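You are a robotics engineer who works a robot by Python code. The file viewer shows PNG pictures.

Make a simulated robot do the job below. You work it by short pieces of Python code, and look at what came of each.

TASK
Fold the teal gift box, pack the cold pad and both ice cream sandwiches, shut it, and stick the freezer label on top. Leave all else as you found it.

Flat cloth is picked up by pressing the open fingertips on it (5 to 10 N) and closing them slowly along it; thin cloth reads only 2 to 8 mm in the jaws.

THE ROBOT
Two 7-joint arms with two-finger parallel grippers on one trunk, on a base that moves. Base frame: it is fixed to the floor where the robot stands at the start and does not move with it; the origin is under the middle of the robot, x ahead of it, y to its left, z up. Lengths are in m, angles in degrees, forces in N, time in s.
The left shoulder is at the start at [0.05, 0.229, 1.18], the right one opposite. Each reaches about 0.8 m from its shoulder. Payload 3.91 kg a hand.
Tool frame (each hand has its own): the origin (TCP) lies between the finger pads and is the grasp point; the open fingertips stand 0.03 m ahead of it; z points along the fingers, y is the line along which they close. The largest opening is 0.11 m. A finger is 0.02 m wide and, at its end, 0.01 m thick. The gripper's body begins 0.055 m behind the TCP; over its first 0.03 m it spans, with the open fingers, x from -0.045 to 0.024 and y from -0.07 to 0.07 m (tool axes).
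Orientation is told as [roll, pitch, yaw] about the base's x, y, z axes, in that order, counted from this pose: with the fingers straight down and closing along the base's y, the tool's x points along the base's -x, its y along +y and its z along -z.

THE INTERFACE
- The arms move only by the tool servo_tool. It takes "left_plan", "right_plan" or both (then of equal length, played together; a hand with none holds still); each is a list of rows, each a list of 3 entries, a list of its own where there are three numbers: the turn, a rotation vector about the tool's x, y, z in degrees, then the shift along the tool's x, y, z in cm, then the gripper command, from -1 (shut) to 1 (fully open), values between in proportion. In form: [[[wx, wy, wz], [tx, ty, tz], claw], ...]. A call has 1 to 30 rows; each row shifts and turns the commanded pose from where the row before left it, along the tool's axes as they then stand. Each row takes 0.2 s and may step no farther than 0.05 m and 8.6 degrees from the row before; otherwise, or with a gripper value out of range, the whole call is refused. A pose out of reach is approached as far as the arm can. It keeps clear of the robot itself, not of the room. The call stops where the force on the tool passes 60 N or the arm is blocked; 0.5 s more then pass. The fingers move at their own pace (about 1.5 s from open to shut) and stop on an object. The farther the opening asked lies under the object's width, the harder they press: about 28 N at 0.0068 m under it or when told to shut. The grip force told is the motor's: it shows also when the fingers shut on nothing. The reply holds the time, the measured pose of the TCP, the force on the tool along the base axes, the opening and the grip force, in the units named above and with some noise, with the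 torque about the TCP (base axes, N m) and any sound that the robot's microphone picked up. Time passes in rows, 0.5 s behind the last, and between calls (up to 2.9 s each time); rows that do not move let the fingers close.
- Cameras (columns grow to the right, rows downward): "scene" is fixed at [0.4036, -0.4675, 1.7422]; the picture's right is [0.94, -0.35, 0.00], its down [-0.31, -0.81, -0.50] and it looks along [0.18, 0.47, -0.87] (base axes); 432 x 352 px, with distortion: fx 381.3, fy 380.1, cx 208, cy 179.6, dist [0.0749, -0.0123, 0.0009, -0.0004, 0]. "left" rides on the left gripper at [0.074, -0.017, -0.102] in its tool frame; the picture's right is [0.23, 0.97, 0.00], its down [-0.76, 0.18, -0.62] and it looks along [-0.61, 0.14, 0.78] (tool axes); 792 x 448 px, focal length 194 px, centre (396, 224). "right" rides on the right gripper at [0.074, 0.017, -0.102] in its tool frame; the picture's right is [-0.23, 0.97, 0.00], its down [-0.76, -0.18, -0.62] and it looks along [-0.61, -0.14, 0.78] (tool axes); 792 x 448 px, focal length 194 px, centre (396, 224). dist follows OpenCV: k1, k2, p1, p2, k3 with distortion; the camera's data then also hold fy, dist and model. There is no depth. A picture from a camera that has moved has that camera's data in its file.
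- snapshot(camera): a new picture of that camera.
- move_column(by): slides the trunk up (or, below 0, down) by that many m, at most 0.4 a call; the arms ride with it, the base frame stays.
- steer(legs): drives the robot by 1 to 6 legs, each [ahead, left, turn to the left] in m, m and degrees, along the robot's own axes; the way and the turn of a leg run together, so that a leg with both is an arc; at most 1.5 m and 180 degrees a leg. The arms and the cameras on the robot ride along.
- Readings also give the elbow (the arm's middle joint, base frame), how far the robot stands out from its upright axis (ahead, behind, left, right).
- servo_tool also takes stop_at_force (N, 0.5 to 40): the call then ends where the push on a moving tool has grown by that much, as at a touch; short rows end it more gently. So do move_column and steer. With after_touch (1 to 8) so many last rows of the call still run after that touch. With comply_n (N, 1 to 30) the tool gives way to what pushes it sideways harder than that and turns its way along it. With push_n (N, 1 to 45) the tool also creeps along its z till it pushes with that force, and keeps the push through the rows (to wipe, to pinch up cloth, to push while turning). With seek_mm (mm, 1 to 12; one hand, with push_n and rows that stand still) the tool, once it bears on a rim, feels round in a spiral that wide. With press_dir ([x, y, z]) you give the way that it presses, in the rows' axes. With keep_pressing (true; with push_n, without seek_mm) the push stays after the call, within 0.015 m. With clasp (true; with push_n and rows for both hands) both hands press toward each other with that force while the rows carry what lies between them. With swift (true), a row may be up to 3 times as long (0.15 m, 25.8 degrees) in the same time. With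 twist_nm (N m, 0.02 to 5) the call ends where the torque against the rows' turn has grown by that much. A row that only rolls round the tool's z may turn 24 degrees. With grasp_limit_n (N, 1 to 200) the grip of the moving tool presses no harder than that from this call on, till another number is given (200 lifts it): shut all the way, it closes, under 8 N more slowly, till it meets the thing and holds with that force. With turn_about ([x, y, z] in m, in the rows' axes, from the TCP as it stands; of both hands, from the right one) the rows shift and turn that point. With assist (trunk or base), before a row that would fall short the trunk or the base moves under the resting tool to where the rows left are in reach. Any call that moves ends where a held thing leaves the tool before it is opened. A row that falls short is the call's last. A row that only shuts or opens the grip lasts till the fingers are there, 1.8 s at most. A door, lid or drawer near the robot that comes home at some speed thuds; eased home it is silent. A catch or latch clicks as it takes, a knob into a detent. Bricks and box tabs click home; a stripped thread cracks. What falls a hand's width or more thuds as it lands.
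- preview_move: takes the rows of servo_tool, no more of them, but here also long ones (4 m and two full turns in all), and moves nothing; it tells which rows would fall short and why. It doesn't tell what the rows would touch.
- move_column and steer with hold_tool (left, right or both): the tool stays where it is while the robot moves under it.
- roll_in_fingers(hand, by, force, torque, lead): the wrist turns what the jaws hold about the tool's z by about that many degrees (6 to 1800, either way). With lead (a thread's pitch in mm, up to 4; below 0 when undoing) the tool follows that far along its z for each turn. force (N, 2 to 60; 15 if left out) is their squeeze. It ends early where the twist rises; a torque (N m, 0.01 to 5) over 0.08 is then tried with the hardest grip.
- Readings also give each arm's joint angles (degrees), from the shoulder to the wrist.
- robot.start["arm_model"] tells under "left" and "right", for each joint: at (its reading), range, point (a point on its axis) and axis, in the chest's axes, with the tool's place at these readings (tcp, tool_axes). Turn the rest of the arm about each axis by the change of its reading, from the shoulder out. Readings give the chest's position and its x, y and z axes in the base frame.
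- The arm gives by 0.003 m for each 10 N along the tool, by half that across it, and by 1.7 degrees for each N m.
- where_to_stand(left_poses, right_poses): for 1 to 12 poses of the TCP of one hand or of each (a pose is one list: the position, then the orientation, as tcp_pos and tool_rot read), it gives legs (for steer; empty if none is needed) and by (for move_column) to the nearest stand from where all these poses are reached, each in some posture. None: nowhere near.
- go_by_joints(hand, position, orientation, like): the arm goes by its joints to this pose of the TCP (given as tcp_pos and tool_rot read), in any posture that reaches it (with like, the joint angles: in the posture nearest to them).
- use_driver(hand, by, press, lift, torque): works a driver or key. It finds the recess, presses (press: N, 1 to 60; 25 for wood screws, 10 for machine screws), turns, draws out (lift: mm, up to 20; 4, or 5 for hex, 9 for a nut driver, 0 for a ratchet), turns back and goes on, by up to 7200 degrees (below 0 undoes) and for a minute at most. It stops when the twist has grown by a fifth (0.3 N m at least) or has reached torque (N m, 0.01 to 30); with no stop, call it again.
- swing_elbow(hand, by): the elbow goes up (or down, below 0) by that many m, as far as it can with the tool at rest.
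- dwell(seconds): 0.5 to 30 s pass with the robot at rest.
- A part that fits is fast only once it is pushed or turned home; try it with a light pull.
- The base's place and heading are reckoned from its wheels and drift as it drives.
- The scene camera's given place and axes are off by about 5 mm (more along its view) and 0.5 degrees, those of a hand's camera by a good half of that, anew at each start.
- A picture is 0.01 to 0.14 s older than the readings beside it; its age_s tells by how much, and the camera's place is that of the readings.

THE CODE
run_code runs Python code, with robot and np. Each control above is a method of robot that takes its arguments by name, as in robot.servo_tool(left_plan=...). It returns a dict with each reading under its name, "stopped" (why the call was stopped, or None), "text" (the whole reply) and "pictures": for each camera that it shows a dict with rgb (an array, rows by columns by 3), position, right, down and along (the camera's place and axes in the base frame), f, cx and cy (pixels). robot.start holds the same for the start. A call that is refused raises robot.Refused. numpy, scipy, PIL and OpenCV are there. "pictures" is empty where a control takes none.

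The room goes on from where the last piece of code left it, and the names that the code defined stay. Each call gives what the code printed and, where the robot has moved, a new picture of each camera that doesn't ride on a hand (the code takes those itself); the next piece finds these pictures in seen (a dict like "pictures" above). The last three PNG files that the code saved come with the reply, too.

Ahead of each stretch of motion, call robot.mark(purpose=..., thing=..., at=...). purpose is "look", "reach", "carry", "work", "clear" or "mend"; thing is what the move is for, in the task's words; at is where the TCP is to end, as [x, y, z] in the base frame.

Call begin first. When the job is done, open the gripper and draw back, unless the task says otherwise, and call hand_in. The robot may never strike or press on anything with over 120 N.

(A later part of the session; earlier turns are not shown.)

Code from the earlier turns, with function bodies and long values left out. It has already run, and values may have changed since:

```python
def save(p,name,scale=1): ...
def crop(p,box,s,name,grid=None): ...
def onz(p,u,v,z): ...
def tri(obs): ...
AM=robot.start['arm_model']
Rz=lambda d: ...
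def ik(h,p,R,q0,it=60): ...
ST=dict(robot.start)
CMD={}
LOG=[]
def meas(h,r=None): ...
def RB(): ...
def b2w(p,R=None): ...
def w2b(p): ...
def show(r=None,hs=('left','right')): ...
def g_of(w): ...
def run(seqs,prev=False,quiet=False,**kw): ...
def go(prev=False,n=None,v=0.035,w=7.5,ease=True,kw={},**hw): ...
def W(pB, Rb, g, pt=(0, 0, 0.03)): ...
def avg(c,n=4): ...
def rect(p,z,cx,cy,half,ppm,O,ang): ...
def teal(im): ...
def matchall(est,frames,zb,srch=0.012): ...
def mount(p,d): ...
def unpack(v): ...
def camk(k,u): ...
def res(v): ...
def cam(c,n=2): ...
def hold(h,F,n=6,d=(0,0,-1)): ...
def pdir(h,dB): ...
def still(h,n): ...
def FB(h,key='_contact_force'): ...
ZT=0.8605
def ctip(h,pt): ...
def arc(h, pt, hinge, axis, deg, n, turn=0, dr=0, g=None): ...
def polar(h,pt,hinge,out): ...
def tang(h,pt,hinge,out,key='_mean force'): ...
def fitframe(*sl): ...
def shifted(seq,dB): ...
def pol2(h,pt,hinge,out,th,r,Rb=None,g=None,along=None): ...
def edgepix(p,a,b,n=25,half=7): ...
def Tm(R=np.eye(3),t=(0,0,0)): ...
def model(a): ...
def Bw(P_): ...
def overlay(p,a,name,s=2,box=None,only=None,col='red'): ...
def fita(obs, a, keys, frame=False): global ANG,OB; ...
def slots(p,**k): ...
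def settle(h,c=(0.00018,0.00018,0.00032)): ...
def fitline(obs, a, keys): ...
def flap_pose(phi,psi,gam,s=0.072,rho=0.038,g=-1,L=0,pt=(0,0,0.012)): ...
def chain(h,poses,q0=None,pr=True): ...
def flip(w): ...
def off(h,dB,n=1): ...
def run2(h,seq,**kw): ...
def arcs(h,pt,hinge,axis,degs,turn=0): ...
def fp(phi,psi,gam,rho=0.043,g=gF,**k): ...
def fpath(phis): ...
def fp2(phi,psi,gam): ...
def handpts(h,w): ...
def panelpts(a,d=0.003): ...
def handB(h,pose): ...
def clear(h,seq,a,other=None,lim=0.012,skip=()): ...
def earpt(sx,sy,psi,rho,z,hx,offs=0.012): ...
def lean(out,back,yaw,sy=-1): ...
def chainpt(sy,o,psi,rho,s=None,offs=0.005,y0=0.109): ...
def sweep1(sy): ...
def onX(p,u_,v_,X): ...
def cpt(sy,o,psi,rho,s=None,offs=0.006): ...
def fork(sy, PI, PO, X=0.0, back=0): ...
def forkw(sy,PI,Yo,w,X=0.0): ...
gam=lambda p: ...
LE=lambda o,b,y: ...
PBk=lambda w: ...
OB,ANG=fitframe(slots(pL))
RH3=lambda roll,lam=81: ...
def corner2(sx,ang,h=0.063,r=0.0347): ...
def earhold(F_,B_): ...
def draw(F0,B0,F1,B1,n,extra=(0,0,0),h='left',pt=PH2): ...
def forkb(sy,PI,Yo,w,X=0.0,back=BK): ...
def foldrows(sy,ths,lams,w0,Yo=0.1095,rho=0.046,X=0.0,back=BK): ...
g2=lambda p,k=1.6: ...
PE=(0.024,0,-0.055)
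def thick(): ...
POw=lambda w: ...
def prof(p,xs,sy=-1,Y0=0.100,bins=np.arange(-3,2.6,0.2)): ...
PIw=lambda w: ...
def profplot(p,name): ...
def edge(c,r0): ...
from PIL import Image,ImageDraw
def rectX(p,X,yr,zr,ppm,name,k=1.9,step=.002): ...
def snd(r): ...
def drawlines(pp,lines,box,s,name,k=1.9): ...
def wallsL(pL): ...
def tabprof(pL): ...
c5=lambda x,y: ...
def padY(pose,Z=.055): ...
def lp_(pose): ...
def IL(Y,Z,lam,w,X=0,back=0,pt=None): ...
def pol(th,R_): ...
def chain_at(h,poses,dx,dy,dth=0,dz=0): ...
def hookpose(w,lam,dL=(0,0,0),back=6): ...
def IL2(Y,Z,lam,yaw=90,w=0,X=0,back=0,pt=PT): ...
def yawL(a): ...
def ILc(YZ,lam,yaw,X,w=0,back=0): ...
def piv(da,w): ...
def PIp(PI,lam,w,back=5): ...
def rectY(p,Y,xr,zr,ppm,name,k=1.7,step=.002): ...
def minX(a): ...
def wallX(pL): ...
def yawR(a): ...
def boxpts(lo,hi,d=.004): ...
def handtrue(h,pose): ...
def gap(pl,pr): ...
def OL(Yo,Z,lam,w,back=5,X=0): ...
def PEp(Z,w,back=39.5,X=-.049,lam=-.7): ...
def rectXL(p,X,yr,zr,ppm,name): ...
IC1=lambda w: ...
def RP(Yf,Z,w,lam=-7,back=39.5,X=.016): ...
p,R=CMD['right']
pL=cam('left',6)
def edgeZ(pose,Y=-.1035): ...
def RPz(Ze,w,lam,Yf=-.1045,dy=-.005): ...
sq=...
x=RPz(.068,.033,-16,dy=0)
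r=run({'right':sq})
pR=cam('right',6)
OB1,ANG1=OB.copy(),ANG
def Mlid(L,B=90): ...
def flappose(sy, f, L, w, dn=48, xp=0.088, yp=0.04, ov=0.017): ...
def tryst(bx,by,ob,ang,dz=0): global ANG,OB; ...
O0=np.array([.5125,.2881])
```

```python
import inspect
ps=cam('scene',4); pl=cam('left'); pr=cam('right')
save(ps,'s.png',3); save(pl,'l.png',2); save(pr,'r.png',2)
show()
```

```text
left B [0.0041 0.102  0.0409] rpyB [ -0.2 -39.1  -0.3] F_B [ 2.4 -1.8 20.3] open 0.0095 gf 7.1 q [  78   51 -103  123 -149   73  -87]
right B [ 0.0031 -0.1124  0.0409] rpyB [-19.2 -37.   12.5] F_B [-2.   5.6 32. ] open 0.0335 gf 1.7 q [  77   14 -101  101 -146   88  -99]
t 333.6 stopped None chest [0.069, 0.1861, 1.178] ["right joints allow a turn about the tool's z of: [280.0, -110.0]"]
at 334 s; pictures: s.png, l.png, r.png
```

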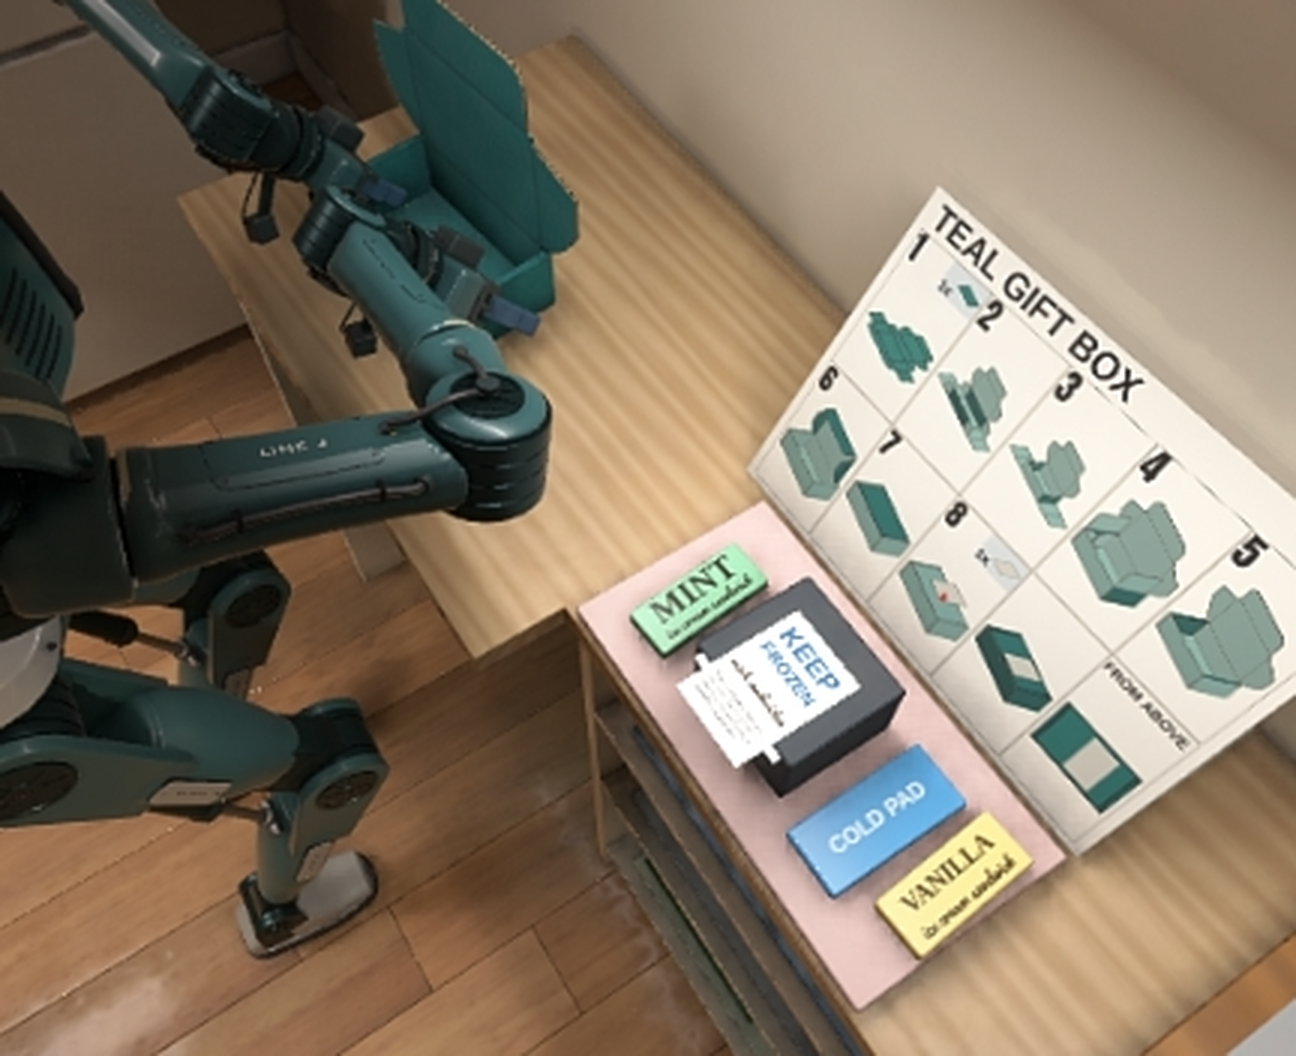

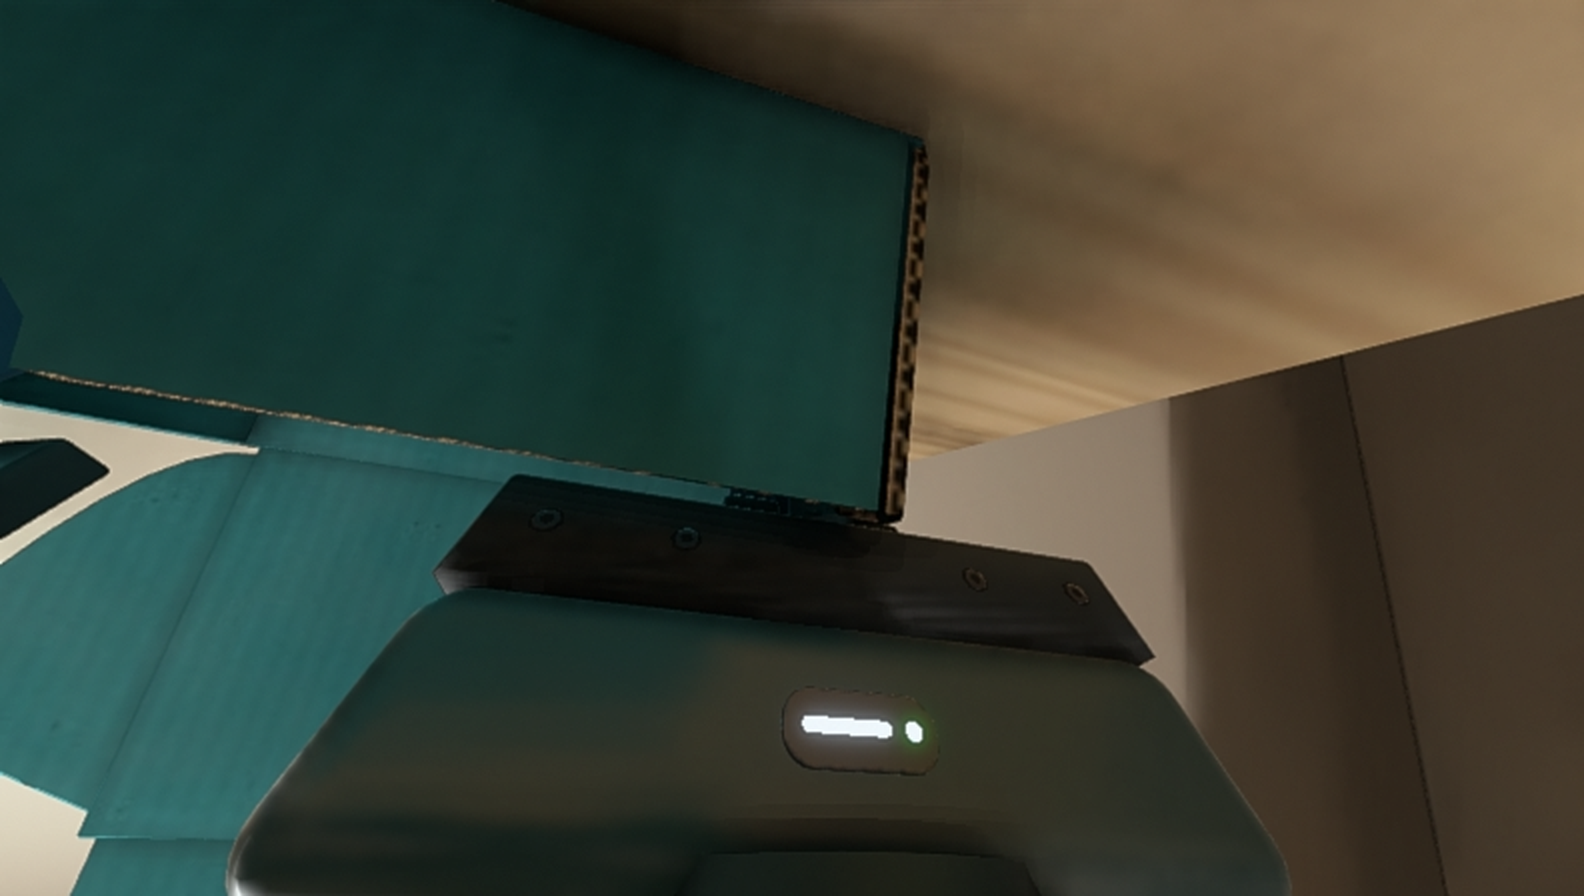

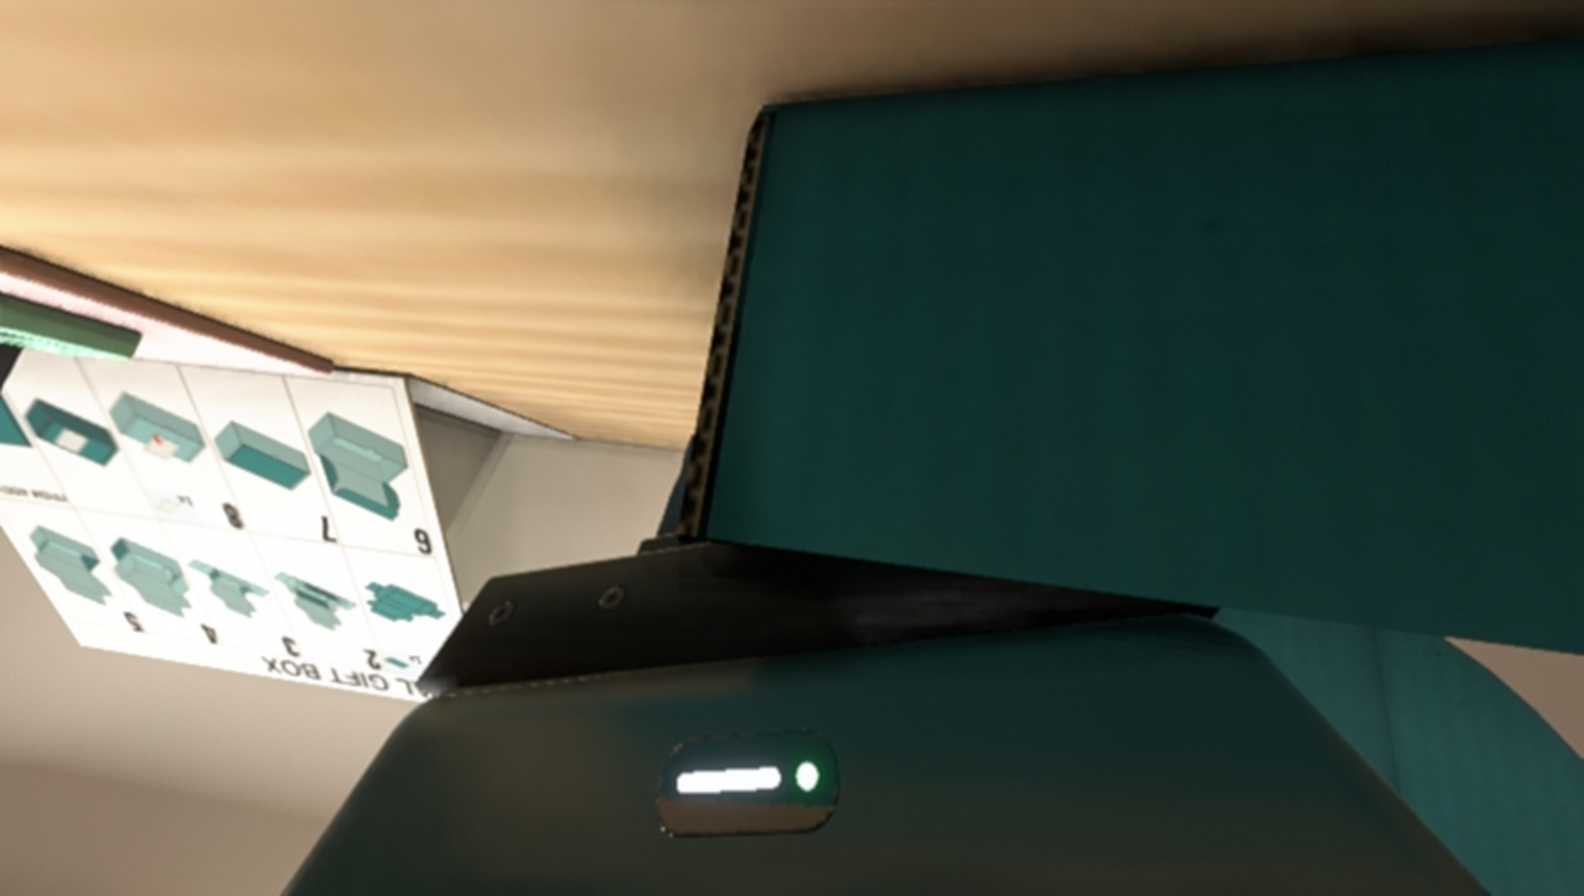

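```python
r=robot.snapshot(camera='scene');print(r['text']);print([k for k in r])
print(len(LOG))
for i,l in enumerate(LOG):
    if l.get('clock',0)>215:
        x=[s for s in l['text'].split('\n') if not any(s.startswith(k) for k in ('left_','right_','clock','trunk travel','robot x','stands out','chest','right joints','left joints'))]
        f=lambda h:(np.round(l.get(h+'_contact_force',[0,0,0]),0).tolist(),l.get(h+'_opening'),round(l[h+'_tcp_pos'][2],4))
        print(i,l['clock'],f('left'),f('right'),[s[:70] for s in x])
```

```text
taken
['stopped', 'text', 'taken', 'pictures']
162
102 216.6 ([-2.0, 5.0, 23.0], 0.0464, 0.9319) ([0.0, -0.0, 0.0], 0.0545, 0.9618) []
103 220.4 ([-1.0, 4.0, 22.0], 0.0463, 0.9318) ([-0.0, -1.0, 0.0], 0.0365, 0.9287) []
104 222.8 ([-0.0, 3.0, 22.0], 0.0465, 0.9319) ([-0.0, 4.0, 2.0], 0.0123, 0.9209) []
105 225.2 ([1.0, 2.0, 22.0], 0.0465, 0.9318) ([-0.0, 4.0, -1.0], 0.0082, 0.9186) []
106 227.0 ([3.0, 3.0, 19.0], 0.0467, 0.9327) ([-0.0, -1.0, 24.0], 0.0091, 0.9042) []
107 228.3 ([5.0, 4.0, 18.0], 0.0471, 0.9329) ([-2.0, -3.0, 39.0], 0.0086, 0.9038) []
108 229.6 ([4.0, 4.0, 18.0], 0.0471, 0.9329) ([-4.0, -4.0, 26.0], 0.0109, 0.9043) []
109 230.7 ([-2.0, 5.0, 20.0], 0.0467, 0.9328) ([-0.0, 3.0, -2.0], 0.0152, 0.9029) []
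110 232.6 ([-2.0, 1.0, 21.0], 0.0468, 0.9329) ([-3.0, 1.0, -1.0], 0.0153, 0.9168) []
111 234.0 ([4.0, 1.0, 20.0], 0.0473, 0.9333) ([-1.0, -2.0, 24.0], 0.0148, 0.9012) []
112 235.7 ([3.0, 0.0, 19.0], 0.0474, 0.9333) ([-2.0, -3.0, 23.0], 0.0122, 0.9002) []
113 237.5 ([4.0, 2.0, 19.0], 0.0474, 0.9335) ([-2.0, -4.0, 38.0], 0.0131, 0.8998) []
114 238.8 ([-0.0, -0.0, 20.0], 0.0476, 0.9333) ([-2.0, 1.0, 10.0], 0.0131, 0.9) []
115 239.9 ([0.0, -0.0, 20.0], 0.0474, 0.9332) ([-2.0, -2.0, 7.0], 0.0251, 0.9028) []
116 241.6 ([-1.0, -1.0, 21.0], 0.0473, 0.9321) ([0.0, 2.0, 3.0], 0.0123, 0.9075) []
117 243.6 ([2.0, 1.0, 20.0], 0.0473, 0.933) ([-0.0, -4.0, 26.0], 0.013, 0.9021) []
118 244.5 ([-0.0, -0.0, 20.0], 0.0473, 0.933) ([0.0, -3.0, 10.0], 0.0197, 0.9023) []
119 245.7 ([2.0, 0.0, 20.0], 0.0474, 0.933) ([2.0, -4.0, 18.0], 0.0197, 0.9004) []
120 247.1 ([1.0, -1.0, 20.0], 0.0474, 0.933) ([-0.0, -3.0, 18.0], 0.0163, 0.9025) []
121 248.5 ([1.0, -0.0, 20.0], 0.0474, 0.933) ([0.0, -1.0, 18.0], 0.0138, 0.9022) []
122 249.7 ([-1.0, -2.0, 21.0], 0.0476, 0.9329) ([-1.0, 3.0, 5.0], 0.0244, 0.9049) []
123 251.7 ([0.0, -1.0, 6.0], 0.0479, 0.9342) ([-2.0, 2.0, 4.0], 0.0244, 0.904) ['stopped in row 5 (right hand): the force on the tool changed by as muc']
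124 252.6 ([-3.0, 2.0, 20.0], 0.0483, 0.9333) ([0.0, 1.0, 6.0], 0.0245, 0.9038) []
125 253.8 ([-3.0, 0.0, 20.0], 0.0482, 0.9332) ([-0.0, 7.0, 4.0], 0.0249, 0.9038) []
126 255.7 ([-1.0, 1.0, 21.0], 0.0481, 0.9331) ([-1.0, 6.0, 31.0], 0.0243, 0.8987) []
127 256.6 ([-2.0, -1.0, 22.0], 0.0481, 0.933) ([-2.0, 12.0, 10.0], 0.0251, 0.9017) []
128 258.0 ([-0.0, 1.0, 15.0], 0.054, 0.9334) ([-2.0, 9.0, 11.0], 0.0247, 0.9021) []
129 258.7 ([-1.0, 1.0, 15.0], 0.0537, 0.9334) ([-1.0, 5.0, 2.0], 0.0247, 0.9029) []
130 260.1 ([0.0, 1.0, 10.0], 0.0541, 0.9345) ([-3.0, 3.0, 3.0], 0.0244, 0.9034) []
131 262.1 ([0.0, 0.0, 4.0], 0.0589, 0.9353) ([-2.0, 1.0, 4.0], 0.0244, 0.9038) []
132 263.7 ([-1.0, 0.0, 3.0], 0.0589, 0.9351) ([-0.0, 1.0, 1.0], 0.0238, 0.9109) []
133 264.8 ([0.0, 0.0, -0.0], 0.0591, 0.9409) ([-0.0, -2.0, -0.0], 0.0187, 0.9066) []
134 267.2 ([-0.0, 1.0, 10.0], 0.0514, 0.935) ([-1.0, 1.0, -0.0], 0.0184, 0.907) []
135 268.7 ([1.0, 3.0, 12.0], 0.0513, 0.9349) ([-1.0, -2.0, 2.0], 0.0092, 0.9091) []
136 270.6 ([3.0, 2.0, 12.0], 0.0514, 0.9347) ([0.0, -6.0, 23.0], 0.0099, 0.901) []
137 272.6 ([2.0, 2.0, 12.0], 0.0517, 0.9346) ([0.0, -6.0, 36.0], 0.0098, 0.8998) []
138 273.9 ([-1.0, -1.0, 12.0], 0.0513, 0.9346) ([0.0, 0.0, 2.0], 0.0209, 0.9021) []
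139 274.8 ([0.0, 1.0, 14.0], 0.0477, 0.9337) ([0.0, -1.0, 3.0], 0.0209, 0.9022) []
140 276.6 ([3.0, 2.0, 13.0], 0.0477, 0.9337) ([-1.0, -3.0, 26.0], 0.0209, 0.9013) []
141 282.8 ([2.0, 1.0, 13.0], 0.0477, 0.9339) ([-1.0, -6.0, 27.0], 0.0127, 0.9009) []
142 287.8 ([-1.0, 2.0, 15.0], 0.0479, 0.9336) ([1.0, -4.0, 4.0], 0.0101, 0.9034) []
143 289.5 ([3.0, 3.0, 14.0], 0.0476, 0.9337) ([-1.0, -7.0, 34.0], 0.01, 0.9026) []
144 290.9 ([-0.0, 4.0, 13.0], 0.0476, 0.9334) ([-0.0, -8.0, 34.0], 0.01, 0.9026) []
145 293.1 ([-2.0, 1.0, 13.0], 0.0476, 0.9325) ([-1.0, -0.0, -1.0], 0.0848, 0.9931) []
146 295.7 ([-2.0, -1.0, 13.0], 0.0476, 0.9329) ([-1.0, -0.0, 0.0], 0.0848, 0.9928) []
147 297.3 ([-1.0, -0.0, 14.0], 0.0476, 0.933) ([0.0, -0.0, -0.0], 0.11, 0.9188) []
148 299.7 ([5.0, -8.0, 12.0], 0.0479, 0.9335) ([-2.0, 4.0, 11.0], 0.0871, 0.9086) []
149 302.8 ([0.0, 0.0, 0.0], 0.0, 0.8853) ([-0.0, -0.0, 11.0], 0.0859, 0.9076) []
150 307.7 ([-0.0, 1.0, -0.0], 0.0, 0.9815) ([0.0, 0.0, 11.0], 0.086, 0.9076) []
151 312.7 ([-0.0, 2.0, 1.0], 0.0541, 0.9635) ([-1.0, 1.0, 11.0], 0.0, 0.8916) []
152 314.1 ([-2.0, 4.0, 2.0], 0.0541, 0.9635) ([2.0, -4.0, 10.0], 0.0, 0.8921) []
153 317.2 ([-2.0, 6.0, 12.0], 0.0216, 0.9263) ([2.0, -2.0, 10.0], 0.0, 0.8922) []
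154 319.6 ([-0.0, -1.0, 2.0], 0.0347, 0.9035) ([0.0, 1.0, 0.0], 0.0597, 1.036) []
155 321.2 ([-0.0, -2.0, 5.0], 0.0098, 0.9044) ([0.0, 0.0, -0.0], 0.0597, 1.0357) []
156 324.3 ([-2.0, 0.0, 24.0], 0.0096, 0.9017) ([0.0, -1.0, 0.0], 0.0597, 1.0356) ['heard: click, click']
157 326.3 ([-2.0, 0.0, 24.0], 0.0095, 0.9016) ([0.0, 0.0, -0.0], 0.0311, 0.9127) []
158 327.9 ([-0.0, -1.0, 22.0], 0.0095, 0.9016) ([-1.0, 0.0, 20.0], 0.0311, 0.9016) []
159 329.5 ([1.0, -2.0, 21.0], 0.0095, 0.9016) ([-0.0, 3.0, 26.0], 0.0234, 0.901) []
160 331.4 ([3.0, -1.0, 19.0], 0.0095, 0.9015) ([-6.0, 6.0, 32.0], 0.0199, 0.9015) []
161 333.6 ([3.0, -1.0, 20.0], 0.0095, 0.9014) ([-4.0, 5.0, 32.0], 0.0335, 0.9014) []
at 334 s; pictures: none, as the robot has not moved
```

```python
import linecache
print([ (i,l['clock']) for i,l in enumerate(LOG) if 'heard' in l['text']])
ks=[k for k in linecache.cache if not k.endswith('.py')];print(len(ks),ks[-5:],go.__code__.co_filename)
for i in list(range(103,118))+list(range(134,145))+list(range(154,162)):
    l=LOG[i];h='right' if i not in(154,155,156) else 'left'
    p,R=meas(h,l);e=[p+R@[.024,y,-.056] for y in(-.02,.02)]
    print(i,l['clock'],h,'rot',l[h+'_tool_rot'],'F',l[h+'_contact_force'],'op',l[h+'_opening'],l[h+'_gripper_force'],'palm',w2b(p+R@[.024,0,-.056]).round(4),'tip',w2b(p+R@[0,0,.03]).round(4),[k[:22] for k in l if 'press' in k or 'mean' in k])
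```

```text
[(156, 324.3)]
194 ['code189', 'code190', 'code191', 'code192', 'code193'] code10
103 220.4 right rot [5.2, -5.0, 18.5] F [-0.2, -0.9, 0.2] op 0.0365 1.4 palm [-0.0348 -0.0922  0.1217] tip [-0.0033 -0.0849  0.0384] ['left_mean force', 'right_mean force']
104 222.8 right rot [0.7, -5.2, 18.8] F [-0.3, 4.2, 1.7] op 0.0123 11.0 palm [-0.0341 -0.0966  0.114 ] tip [-0.0024 -0.0959  0.0305] ['left_mean force', 'right_mean force']
105 225.2 right rot [0.1, -4.9, 18.9] F [-0.5, 3.9, -0.7] op 0.0082 28.0 palm [-0.0345 -0.0967  0.1118] tip [-0.0032 -0.0969  0.0282] ['left_mean force', 'right_mean force']
106 227.0 right rot [0.0, -5.6, 18.8] F [-0.3, -1.0, 24.1] op 0.0091 17.1 palm [-0.0338 -0.0963  0.0971] tip [-0.0015 -0.0967  0.0138] ['left_mean force', 'right_mean force']
107 228.3 right rot [-0.3, -5.7, 19.0] F [-2.5, -3.2, 39.4] op 0.0086 27.6 palm [-0.0339 -0.0961  0.0966] tip [-0.0014 -0.0968  0.0134] []
108 229.6 right rot [-3.4, -5.7, 19.6] F [-4.0, -3.8, 25.5] op 0.0109 27.8 palm [-0.0345 -0.0947  0.097 ] tip [-0.0021 -0.0996  0.014 ] ['left_mean force', 'right_mean force']
109 230.7 right rot [-1.7, -4.4, 19.4] F [-0.3, 2.7, -1.8] op 0.0152 1.3 palm [-0.0336 -0.0971  0.0964] tip [-0.0031 -0.0996  0.0125] ['left_mean force', 'right_mean force']
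110 232.6 right rot [-2.5, -37.8, 20.6] F [-2.6, 1.4, -0.6] op 0.0153 1.8 palm [-0.0452 -0.0964  0.0858] tip [ 0.0265 -0.0987  0.0326] []
111 234.0 right rot [-2.1, -37.1, 20.3] F [-1.2, -2.3, 24.3] op 0.0148 0.3 palm [-0.0433 -0.0971  0.0709] tip [ 0.0277 -0.0991  0.0168] ['left_mean force', 'right_mean force']
112 235.7 right rot [-4.4, -36.9, 22.4] F [-1.8, -3.0, 23.2] op 0.0122 25.7 palm [-0.0436 -0.0981  0.0699] tip [ 0.0273 -0.101   0.0158] ['left_mean force', 'right_mean force']
113 237.5 right rot [-5.7, -37.0, 23.5] F [-2.0, -4.2, 37.7] op 0.0131 6.8 palm [-0.0436 -0.098   0.0694] tip [ 0.0275 -0.1014  0.0155] ['left_mean force', 'right_mean force']
114 238.8 right rot [-5.4, -36.8, 23.2] F [-1.8, 0.6, 10.4] op 0.0131 10.0 palm [-0.0436 -0.098   0.0698] tip [ 0.0273 -0.1014  0.0156] ['left_mean force', 'right_mean force']
115 239.9 right rot [-4.5, -37.6, 21.6] F [-1.5, -2.5, 6.9] op 0.0251 0.2 palm [-0.0428 -0.0982  0.0719] tip [ 0.0287 -0.1022  0.0186] ['left_mean force', 'right_mean force']
116 241.6 right rot [-5.8, -37.9, 23.1] F [0.1, 1.7, 2.6] op 0.0123 12.1 palm [-0.0448 -0.097   0.0762] tip [ 0.0271 -0.101   0.0234] ['left_mean force', 'right_mean force']
117 243.6 right rot [-5.6, -37.7, 23.1] F [-0.3, -3.6, 25.5] op 0.013 8.1 palm [-0.045  -0.0991  0.071 ] tip [ 0.0267 -0.1028  0.018 ] ['left_mean force', 'right_mean force']
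134 267.2 right rot [-2.0, -38.1, 20.1] F [-0.9, 1.4, -0.3] op 0.0184 1.3 palm [-0.046  -0.1016  0.0757] tip [ 0.026  -0.1037  0.0229] ['left_mean force', 'left_still pressing wi', 'right_mean force']
135 268.7 right rot [-1.7, -37.8, 20.4] F [-1.0, -2.2, 1.5] op 0.0092 7.3 palm [-0.0467 -0.1053  0.0781] tip [ 0.025  -0.1066  0.0249] ['left_mean force', 'left_still pressing wi', 'right_mean force']
136 270.6 right rot [-1.2, -37.7, 19.9] F [0.5, -5.5, 23.1] op 0.0099 8.7 palm [-0.0452 -0.1052  0.0701] tip [ 0.0264 -0.1063  0.0168] ['left_mean force', 'left_still pressing wi', 'right_mean force']
137 272.6 right rot [-1.1, -36.8, 19.8] F [0.0, -5.7, 36.3] op 0.0098 8.2 palm [-0.0455 -0.1071  0.0698] tip [ 0.0252 -0.1083  0.0153] ['left_mean force', 'left_still pressing wi', 'right_mean force']
138 273.9 right rot [-1.8, -37.6, 19.9] F [0.5, 0.0, 2.5] op 0.0209 0.0 palm [-0.0448 -0.1038  0.0713] tip [ 0.0267 -0.1058  0.0178] ['left_still pressing wi']
139 274.8 right rot [-1.9, -37.8, 20.0] F [0.1, -0.9, 3.1] op 0.0209 0.1 palm [-0.0447 -0.1039  0.0712] tip [ 0.027 -0.106  0.018] ['left_mean force', 'left_still pressing wi', 'right_mean force']
140 276.6 right rot [-1.2, -39.0, 20.0] F [-0.9, -3.0, 26.1] op 0.0209 0.0 palm [-0.0463 -0.1035  0.0692] tip [ 0.0265 -0.1046  0.0175] ['left_mean force', 'left_still pressing wi', 'right_mean force']
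141 282.8 right rot [-1.4, -39.2, 19.4] F [-0.8, -6.0, 27.1] op 0.0127 10.1 palm [-0.0447 -0.1049  0.0686] tip [ 0.0282 -0.107   0.0172] ['left_mean force', 'left_still pressing wi', 'right_mean force']
142 287.8 right rot [-1.2, -39.6, 19.6] F [0.6, -3.5, 3.8] op 0.0101 10.9 palm [-0.0454 -0.1045  0.0707] tip [ 0.0279 -0.1061  0.0198] ['left_still pressing wi']
143 289.5 right rot [-1.1, -39.7, 19.8] F [-1.0, -7.4, 33.6] op 0.01 10.5 palm [-0.0456 -0.1059  0.0698] tip [ 0.0278 -0.107   0.019 ] ['left_mean force', 'left_still pressing wi', 'right_mean force']
144 290.9 right rot [-1.1, -39.7, 19.9] F [-0.1, -8.5, 33.9] op 0.01 10.4 palm [-0.0456 -0.106   0.0698] tip [ 0.0278 -0.107   0.019 ] ['left_still pressing wi']
154 319.6 left rot [-1.4, -5.0, 19.4] F [-0.1, -0.7, 2.0] op 0.0347 1.3 palm [-0.0316  0.0934  0.0967] tip [-0.0002  0.0913  0.0131] []
155 321.2 left rot [-0.2, -5.0, 19.2] F [-0.1, -1.5, 5.0] op 0.0098 13.1 palm [-0.032   0.1033  0.0976] tip [-0.0006  0.1029  0.014 ] []
156 324.3 left rot [0.4, -39.2, 19.3] F [-1.6, 0.3, 23.9] op 0.0096 8.1 palm [-0.05    0.1023  0.0694] tip [0.023  0.1028 0.018 ] []
157 326.3 right rot [-8.9, -39.2, 25.1] F [0.3, 0.2, -0.4] op 0.0311 0.0 palm [-0.0519 -0.1078  0.0799] tip [ 0.0214 -0.1138  0.0292] []
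158 327.9 right rot [-8.0, -38.2, 24.7] F [-1.0, 0.4, 19.7] op 0.0311 0.1 palm [-0.0515 -0.1122  0.0698] tip [ 0.0208 -0.1175  0.0178] []
159 329.5 right rot [-6.9, -38.0, 24.7] F [-0.3, 3.4, 26.4] op 0.0234 3.6 palm [-0.0504 -0.1104  0.0695] tip [ 0.0217 -0.1141  0.017 ] []
160 331.4 right rot [-7.0, -38.3, 24.9] F [-6.5, 6.5, 31.5] op 0.0199 3.9 palm [-0.0521 -0.1101  0.0697] tip [ 0.0203 -0.1136  0.0176] []
161 333.6 right rot [-19.2, -37.0, 31.9] F [-3.7, 4.6, 32.0] op 0.0335 1.7 palm [-0.0507 -0.1055  0.0687] tip [ 0.0219 -0.1183  0.0183] []
at 334 s; pictures: none, as the robot has not moved
```

```python
O0=np.array([0.5125,0.2881]);A0=12.3
def Ow(X,Y,z): return np.r_[O0+Rz(A0)[:2,:2]@[X,Y],z]
def w2o(p): return np.r_[Rz(-A0)[:2,:2]@(np.array(p)[:2]-O0),p[2]]
ps=cam('scene',6);pr=cam('right',3)
# card corners
bl=onz(ps,748/3,470/3,ZT);br=onz(ps,1075/3,855/3,ZT);print('card bottom',w2o(bl),w2o(br))
tl,e=tri([(ps,938/3,186/3),(pr,465/2,702/2)]);print('card top left',w2o(tl),e)
for n,(u,v) in dict(tabFL=(178,203),tabBL=(573,35),tabFR=(476,659)).items(): print(n,w2o(onz(ps,u/3,v/3,ZT)))
print('chest',w2o(np.array(ST['chest position'])),'box',w2o(np.r_[OB,0]))
def frame(X,Y,a=0):
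    global OB,ANG
    OB=Ow(X,Y,0)[:2];ANG=A0+a
OBc,ANGc=OB.copy(),ANG
def tst(h,poses,q0,dx=0,dy=0,dz=0,name=''):
    C=np.array(ST['chest axes']).T;c=np.array(ST['chest position'])+Rz(12.2)@[dx,dy,dz];q=np.array(q0,float);rg=np.array(AM[h]['range'])
    for p,R,g in poses:
        q,e,Ps=ik(h,C.T@(p-c),C.T@R,q,it=60);m=np.minimum(q-rg[:,0],rg[:,1]-q)
        print('  ',name,h,q.round().astype(int),'err %.3f'%e,'marg %d(j%d)'%(m.min(),m.argmin()+1),'elb',w2o(C@Ps[3]+c).round(2),'wr',w2o(C@Ps[5]+c).round(2))
    return q
frame(0,0)
q=ST['right_joint angles']
for yaw in(0,-180):
  for b in(0,20):
    print('yaw',yaw,'back',b)
    tst('right',[W((0,-.3,.15),lean(0,b,yaw/2),0),W((.028,-.599,.015),lean(0,b,yaw),0),W((.043,-.666,.015),lean(0,b,yaw),0),W((.021,-.373,.015),lean(0,b,yaw),0),W((.08,-.02,.01),Rz(-90 if yaw==0 else 90)@lean(0,b,yaw),0)],q)
OB,ANG=OBc.copy(),ANGc
```

```text
card bottom [ 0.1411 -0.2822  0.8605] [ 0.1401 -0.7003  0.8605]
card top left [ 0.282  -0.2917  1.1218] [0.0097, 0.0097]
tabFL [-0.1654  0.3226  0.8605]
tabBL [0.3294 0.3288 0.8605]
tabFR [-0.1623 -0.3115  0.8605]
chest [-0.455  -0.0052  1.178 ] box [0.0185 0.0936 0.    ]
yaw 0 back 0
    right [ 101   59  -95  102  -83   93 -137] err 0.000 marg 21(j6) elb [-0.23 -0.49  1.21] wr [ 0.   -0.3   1.23]
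    right [  77   64  -86   49  -89   81 -171] err 0.125 marg 1(j7) elb [-0.25 -0.5   1.14] wr [ 0.03 -0.6   1.1 ]
    right [  79   47  -83    7  -89   82 -171] err 0.261 marg 1(j7) elb [-0.18 -0.45  1.14] wr [ 0.03 -0.66  1.1 ]
    right [  98  -22  -85    3  -90   87 -171] err 0.473 marg 1(j2) elb [-0.13 -0.1   1.22] wr [0.15 0.01 1.26]
    right [ 102  -22  -83    3  -87   86 -171] err 0.616 marg 1(j2) elb [-0.13 -0.1   1.24] wr [0.14 0.01 1.3 ]
yaw 0 back 20
    right [  94   70  -87  120 -101   82 -129] err 0.000 marg 23(j4) elb [-0.28 -0.52  1.19] wr [-0.08 -0.3   1.22]
    right [  62   79  -75   71  -88   58 -171] err 0.099 marg 1(j7) elb [-0.33 -0.53  1.15] wr [-0.05 -0.6   1.08]
    right [  59   69  -61   46  -88   65 -171] err 0.197 marg 1(j7) elb [-0.29 -0.52  1.12] wr [-0.03 -0.67  1.08]
    right [  64   74  -78  108 -113   64 -141] err 0.000 marg 30(j7) elb [-0.31 -0.53  1.14] wr [-0.05 -0.37  1.08]
    right [  84   -7 -104   48  -97   93  -33] err 0.000 marg 15(j2) elb [-0.1  -0.17  1.14] wr [0.08 0.06 1.08]
yaw -180 back 0
    right [100  59 -94 102 -84  94 -47] err 0.000 marg 21(j6) elb [-0.23 -0.49  1.21] wr [-0.   -0.3   1.23]
    right [ 78  64 -88  49 -88  80 -15] err 0.000 marg 35(j6) elb [-0.25 -0.5   1.15] wr [ 0.03 -0.6   1.1 ]
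    right [ 78  53 -85  20 -88  81 -34] err 0.019 marg 18(j4) elb [-0.21 -0.47  1.14] wr [ 0.03 -0.65  1.1 ]
    right [ 78  63 -89  91 -96  81  29] err 0.000 marg 34(j6) elb [-0.25 -0.5   1.15] wr [ 0.02 -0.37  1.1 ]
    right [ 84   8 -98  65 -92  80 -33] err 0.000 marg 31(j2) elb [-0.1  -0.26  1.14] wr [ 0.08 -0.02  1.09]
yaw -180 back 20
    right [  85   70  -77  120 -102   86  -40] err 0.000 marg 23(j4) elb [-0.28 -0.52  1.17] wr [-0.08 -0.3   1.22]
    right [ 63  79 -76  71 -87  58 -10] err 0.000 marg 57(j6) elb [-0.33 -0.54  1.15] wr [-0.05 -0.6   1.08]
    right [ 65  70 -72  45 -82  63 -29] err 0.000 marg 43(j4) elb [-0.29 -0.52  1.13] wr [-0.03 -0.67  1.08]
    right [  62   74  -76  109 -114   65   39] err 0.000 marg 35(j4) elb [-0.31 -0.53  1.13] wr [-0.05 -0.37  1.08]
    right [ 76  20 -86  73 -89  69 -40] err 0.000 marg 43(j2) elb [-0.12 -0.32  1.11] wr [ 0.08 -0.1   1.08]
at 334 s; pictures: none, as the robot has not moved
```

```python
def flipz(P): return (P[0],P[1]@Rz(180),P[2])
def fp(sy,f,L,w=0,dn=60,up=True,xp=.075,yp=.048,ov=.017):
    P=flappose(sy,f,L,w,dn,xp,yp,ov)
    return flipz(P) if up else P
frame(0.08,-0.005)
P=flappose(-1,90,0,0,60);print(RB().T@P[1])
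qs={'left':[80,60,-90,100,-90,80,0],'right':[80,60,-90,100,-90,80,0]}
for X in(0.06,0.11):
  frame(X,-0.005)
  for up in(True,False):
    print('X',X,'flip',up)
    for h,sy in(('left',1),('right',-1)):
        tst(h,[fp(sy,f,L,up=up) for f,L in((0,0),(45,0),(92,0),(92,22),(92,44))],qs[h])
OB,ANG=OBc.copy(),ANGc
```

```text
[[ 0.866  0.     0.5  ]
 [ 0.    -1.     0.   ]
 [ 0.5   -0.    -0.866]]
X 0.06 flip True
    left [ 89  34 -89  67 -65  75 119] err 0.000 marg 39(j6) elb [-0.14  0.38  1.18] wr [0.13 0.24 1.18]
    left [  55   32  -41   99 -119   90  171] err 0.054 marg 1(j7) elb [-0.17  0.38  1.04] wr [0.02 0.2  1.18]
    left [  35   -8  -18  111 -163  114  171] err 0.242 marg 1(j5) elb [-0.21  0.17  0.94] wr [-0.05  0.1   1.18]
    left [   8  -15  -20  132 -163   87  171] err 0.272 marg 1(j5) elb [-0.34  0.14  0.89] wr [-0.15  0.11  1.12]
    left [ -15  -22   -5  125 -163   39  148] err 0.093 marg 1(j2) elb [-0.46  0.11  0.9 ] wr [-0.17  0.14  0.98]
    right [ 89  35 -89  67 -65  75 119] err 0.000 marg 39(j6) elb [-0.14 -0.39  1.18] wr [ 0.13 -0.25  1.18]
    right [  55   31  -40   99 -119   91  171] err 0.052 marg 1(j7) elb [-0.17 -0.38  1.03] wr [ 0.02 -0.21  1.18]
    right [  35   -8  -18  112 -163  114  171] err 0.242 marg 1(j5) elb [-0.21 -0.18  0.94] wr [-0.05 -0.11  1.18]
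    right [   8  -15  -19  132 -163   87  171] err 0.273 marg 1(j5) elb [-0.34 -0.15  0.89] wr [-0.15 -0.12  1.12]
    right [ -15  -22   -5  125 -163   39  148] err 0.093 marg 1(j2) elb [-0.46 -0.12  0.9 ] wr [-0.17 -0.15  0.98]
X 0.06 flip False
    left [ 86  34 -83  67 -69  78 -60] err 0.000 marg 37(j6) elb [-0.14  0.38  1.16] wr [0.13 0.24 1.18]
    left [ 87  45 -86  99 -97  63  10] err 0.000 marg 45(j4) elb [-0.17  0.43  1.17] wr [0.02 0.2  1.18]
    left [  98   31  -99  104 -114   77   80] err 0.000 marg 38(j6) elb [-0.13  0.37  1.21] wr [-0.02  0.09  1.18]
    left [  93   32 -108  121 -149   80  103] err 0.000 marg 14(j5) elb [-0.13  0.37  1.19] wr [-0.11  0.09  1.11]
    left [ 108    6 -146  121 -163   90  151] err 0.013 marg 1(j3) elb [-0.11  0.24  1.26] wr [-0.16  0.08  1.01]
    right [ 86  35 -83  67 -69  78 -60] err 0.000 marg 37(j6) elb [-0.14 -0.39  1.16] wr [ 0.13 -0.25  1.18]
    right [ 87  45 -86  99 -97  63  10] err 0.000 marg 44(j4) elb [-0.17 -0.44  1.17] wr [ 0.02 -0.21  1.18]
    right [  98   31  -99  104 -114   77   80] err 0.000 marg 38(j6) elb [-0.13 -0.38  1.21] wr [-0.02 -0.1   1.18]
    right [  93   32 -108  121 -149   80  103] err 0.000 marg 14(j5) elb [-0.13 -0.38  1.19] wr [-0.11 -0.1   1.11]
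    right [ 108    6 -146  122 -163   90  151] err 0.013 marg 1(j3) elb [-0.1  -0.25  1.26] wr [-0.16 -0.09  1.01]
X 0.11 flip True
    left [ 89  23 -87  43 -64  81 108] err 0.000 marg 33(j6) elb [-0.11  0.33  1.17] wr [0.18 0.24 1.18]
    left [ 104   36 -111   85  -77   49  171] err 0.048 marg 1(j7) elb [-0.15  0.39  1.24] wr [0.07 0.2  1.18]
    left [  41   -8  -16   99 -163  107  171] err 0.224 marg 1(j5) elb [-0.19  0.17  0.96] wr [0.   0.09 1.18]
    left [  17  -15  -16  121 -163   83  171] err 0.252 marg 1(j5) elb [-0.3   0.14  0.9 ] wr [-0.1   0.1   1.12]
    left [  -2  -22    1  116 -163   39  152] err 0.091 marg 1(j2) elb [-0.39  0.11  0.89] wr [-0.11  0.15  0.98]
    right [ 89  23 -87  44 -64  81 108] err 0.000 marg 34(j6) elb [-0.11 -0.34  1.17] wr [ 0.18 -0.25  1.18]
    right [ 103   37 -110   85  -78   49  171] err 0.050 marg 1(j7) elb [-0.15 -0.4   1.23] wr [ 0.07 -0.21  1.18]
    right [  41   -8  -16   99 -163  107  171] err 0.225 marg 1(j5) elb [-0.19 -0.18  0.96] wr [ 0.   -0.1   1.18]
    right [  17  -15  -16  121 -163   83  171] err 0.253 marg 1(j5) elb [-0.3  -0.15  0.9 ] wr [-0.1  -0.11  1.12]
    right [  -2  -22    1  116 -163   39  152] err 0.092 marg 1(j2) elb [-0.39 -0.12  0.89] wr [-0.11 -0.16  0.98]
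X 0.11 flip False
    left [ 87  23 -83  43 -68  82 -71] err 0.000 marg 32(j6) elb [-0.11  0.33  1.17] wr [0.18 0.24 1.18]
    left [ 88  38 -87  85 -93  62   2] err 0.000 marg 53(j6) elb [-0.15  0.4   1.17] wr [0.07 0.2  1.18]
    left [  96   27  -98   92 -113   73   72] err 0.000 marg 41(j6) elb [-0.12  0.35  1.21] wr [0.03 0.09 1.18]
    left [  92   31 -106  110 -148   74   97] err 0.000 marg 16(j5) elb [-0.13  0.37  1.18] wr [-0.06  0.09  1.11]
    left [ 107    8 -146  113 -163   81  147] err 0.022 marg 1(j3) elb [-0.11  0.26  1.25] wr [-0.11  0.08  1.01]
    right [ 87  23 -83  44 -68  82 -71] err 0.000 marg 32(j6) elb [-0.11 -0.34  1.17] wr [ 0.18 -0.25  1.18]
    right [ 88  39 -87  85 -93  62   2] err 0.000 marg 53(j6) elb [-0.15 -0.41  1.17] wr [ 0.07 -0.21  1.18]
    right [  96   27  -98   92 -113   73   72] err 0.000 marg 41(j6) elb [-0.12 -0.36  1.21] wr [ 0.03 -0.1   1.18]
    right [  92   31 -106  110 -148   74   97] err 0.000 marg 16(j5) elb [-0.13 -0.38  1.18] wr [-0.06 -0.1   1.11]
    right [ 107    8 -146  113 -163   81  147] err 0.022 marg 1(j3) elb [-0.11 -0.27  1.25] wr [-0.11 -0.09  1.01]
at 334 s; pictures: none, as the robot has not moved
```

```python
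def tst2(h,poses,q0,dx=0,dy=0,dz=0):
    C=np.array(ST['chest axes']).T;c=np.array(ST['chest position'])+Rz(12.2)@[dx,dy,dz];q=np.array(q0,float);rg=np.array(AM[h]['range']);out=[]
    for p,R,g in poses:
        q,e,Ps=ik(h,C.T@(p-c),C.T@R,q,it=60);m=np.minimum(q-rg[:,0],rg[:,1]-q)
        out.append('%d(j%d)%s'%(m.min(),m.argmin()+1,'' if e<.002 else ' E%.3f'%e))
    return out,q.round().astype(int),w2o(C@Ps[3]+c).round(2)
for X in(0.05,0.10):
  frame(X,-0.005)
  for dz in(0,-.06,-.12,-.18):
    for dn in(60,78):
        print(X,dz,dn,*tst2('left',[fp(1,f,L,dn=dn,up=False) for f,L in((0,0),(45,0),(92,0),(92,15),(92,30),(92,36),(92,42))],qs['left'],dz=dz))
print('other branch, camera down')
for X in(0.03,0.08):
    frame(X,-0.005)
    tst('left',[fp(1,f,L,up=True) for f,L in((0,0),(45,0),(92,0),(92,22),(92,44))],[86,34,-83,67,111,-78,-60])
OB,ANG=OBc.copy(),ANGc
```

```text
0.05 0 60 ['37(j6)', '42(j4)', '37(j4)', '25(j4)', '2(j5)', '1(j5) E0.012', '1(j5) E0.015'] [ 107    9 -144  124 -163   90  147] [-0.11  0.26  1.25]
0.05 0 78 ['31(j6)', '37(j6)', '34(j6)', '35(j4)', '24(j4)', '16(j5)', '6(j5)'] [  90   32 -112  124 -157   83  109] [-0.13  0.37  1.17]
0.05 -0.06 60 ['33(j6)', '43(j4)', '35(j6)', '24(j4)', '12(j5)', '3(j5)', '1(j5) E0.009'] [ 108   21 -131  129 -163   91  131] [-0.12  0.32  1.2 ]
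0.05 -0.06 78 ['27(j6)', '33(j6)', '31(j6)', '36(j4)', '23(j4)', '19(j4)', '16(j4)'] [  98   33 -108  127 -147   84  106] [-0.14  0.38  1.15]
0.05 -0.12 60 ['28(j6)', '43(j6)', '33(j6)', '26(j4)', '15(j4)', '12(j4)', '4(j5)'] [ 109   29 -118  133 -159   92  118] [-0.14  0.36  1.14]
0.05 -0.12 78 ['22(j6)', '29(j6)', '27(j6)', '33(j6)', '24(j4)', '19(j4)', '16(j4)'] [ 107   34 -105  128 -136   84  103] [-0.15  0.38  1.13]
0.05 -0.18 60 ['23(j6)', '38(j6)', '30(j6)', '30(j4)', '17(j4)', '13(j4)', '10(j4)'] [ 115   32 -111  133 -149   90  111] [-0.16  0.37  1.11]
0.05 -0.18 78 ['17(j6)', '24(j6)', '23(j6)', '30(j6)', '27(j4)', '22(j4)', '17(j4)'] [ 116   35 -101  126 -125   83   98] [-0.16  0.38  1.11]
0.1 0 60 ['33(j6)', '53(j6)', '41(j6)', '27(j5)', '3(j5)', '1(j5) E0.015', '1(j5) E0.023'] [ 106   11 -143  115 -163   81  143] [-0.11  0.27  1.25]
0.1 0 78 ['29(j6)', '37(j6)', '34(j6)', '41(j6)', '28(j5)', '18(j5)', '8(j5)'] [  88   32 -109  114 -156   76  103] [-0.13  0.37  1.16]
0.1 -0.06 60 ['29(j6)', '48(j6)', '38(j6)', '35(j4)', '12(j5)', '2(j5)', '1(j5) E0.014'] [ 107   23 -129  120 -163   82  126] [-0.12  0.33  1.19]
0.1 -0.06 78 ['24(j6)', '32(j6)', '31(j6)', '38(j6)', '33(j4)', '27(j5)', '17(j5)'] [  96   33 -106  117 -147   78   99] [-0.14  0.38  1.14]
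0.1 -0.12 60 ['23(j6)', '43(j6)', '35(j6)', '36(j4)', '21(j5)', '12(j5)', '2(j5)'] [ 105   31 -114  123 -161   84  111] [-0.14  0.37  1.12]
0.1 -0.12 78 ['18(j6)', '28(j6)', '27(j6)', '35(j6)', '34(j4)', '30(j4)', '26(j4)'] [ 104   33 -103  118 -137   78   96] [-0.14  0.38  1.12]
0.1 -0.18 60 ['16(j6)', '38(j6)', '32(j6)', '36(j6)', '27(j4)', '21(j5)', '12(j5)'] [ 111   33 -108  124 -152   83  105] [-0.15  0.38  1.09]
0.1 -0.18 78 ['9(j6)', '22(j6)', '22(j6)', '31(j6)', '36(j6)', '32(j4)', '27(j4)'] [ 112   34 -100  116 -127   79   91] [-0.16  0.38  1.1 ]
other branch, camera down
    left [ 80  39 -73  77 104 -80 -54] err 0.000 marg 34(j6) elb [-0.15  0.4   1.14] wr [0.1  0.24 1.18]
    left [ 80  47 -77 107  78 -68  14] err 0.000 marg 37(j4) elb [-0.18  0.44  1.14] wr [-0.01  0.2   1.18]
    left [ 92  33 -92 111  62 -84  82] err 0.000 marg 31(j6) elb [-0.13  0.38  1.19] wr [-0.05  0.09  1.18]
    left [ 77  35 -93 126  24 -91  94] err 0.000 marg 17(j4) elb [-0.15  0.39  1.12] wr [-0.14  0.09  1.11]
    left [ 36  33 -74 126 -28 -86  79] err 0.000 marg 17(j4) elb [-0.24  0.38  0.96] wr [-0.19  0.09  1.01]
    left [ 81  29 -72  58 103 -84 -63] err 0.000 marg 31(j6) elb [-0.13  0.36  1.14] wr [0.15 0.24 1.18]
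    left [ 80  41 -76  94  80 -68   6] err 0.000 marg 46(j6) elb [-0.16  0.41  1.14] wr [0.04 0.2  1.18]
    left [ 89  30 -89  99  61 -82  73] err 0.000 marg 33(j6) elb [-0.13  0.36  1.18] wr [-0.    0.09  1.18]
    left [ 75  34 -88 117  25 -85  87] err 0.000 marg 27(j4) elb [-0.15  0.38  1.11] wr [-0.09  0.09  1.11]
    left [ 43  33 -75 118 -22 -81  82] err 0.000 marg 26(j4) elb [-0.22  0.38  0.98] wr [-0.14  0.09  1.01]
at 334 s; pictures: none, as the robot has not moved
```

```python
print(robot.start['text'][:1500])
S0=robot.start['pictures'];print(S0.keys())
crop(g2(ps,1.3),(0,90,220,330),5,'a.png',20)
im=Image.new('RGB',(792,896))
for i,c in enumerate(('left','right')):
    if c in S0: im.paste(Image.fromarray(S0[c]['rgb']),(0,448*i))
im.save('b.png')
crop(g2(S0['scene'],1.3),(0,40,260,330),4,'c.png',20)
for n,(u,v),z in(('rknee',(350,785),.42),('lknee',(250,595),.42),('rfoot',(340,880),.03),('tleg',(365,580),0)): print(n,w2o(onz(ps,u/3,v/3,z)))
```

```text
clock: 0.0
left_tcp_pos: [0.3918, 0.1421, 1.1674]
left_tool_rot: [0.0, 0.0, 0.1]
left_contact_force: [0.3, 0.3, -0.6]
left_torque: [0.0, 0.0, -0.02]
left_opening: 0.11
left_gripper_force: 0.0
left_joint angles: [108.9, 39.1, -79.6, 107.2, -68.6, 106.3, -107.4]
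left_elbow: [0.2896, 0.4078, 1.263]
right_tcp_pos: [0.3615, -0.2046, 1.0582]
right_tool_rot: [0.0, 0.0, 0.0]
right_contact_force: [-0.6, -0.1, 0.6]
right_torque: [0.0, 0.02, 0.0]
right_opening: 0.1101
right_gripper_force: 0.1
right_joint angles: [70.2, 49.6, -52.7, 124.3, -88.5, 115.2, -109.2]
right_elbow: [0.2558, -0.4559, 1.1214]
trunk travel left (down, up): [-0.4, 0.103]
robot x, y, heading: [0.0017, 0.0027, -0.1]
stands out: [0.437, 0.295, 0.472, 0.525]
chest position: [-0.0002, 0.0004, 1.1804]
chest axes: [[1.0, 0.0, 0.0], [0.0, 1.0, 0.0], [0.0, 0.0, 1.0]]
dict_keys(['scene', 'right', 'left'])
rknee [-0.3128 -0.1715  0.42  ]
lknee [-0.3088  0.1282  0.42  ]
rfoot [-0.4004 -0.1331  0.03  ]
tleg [-0.1464  0.3146  0.    ]
at 334 s; pictures: a.png, b.png, c.png
```

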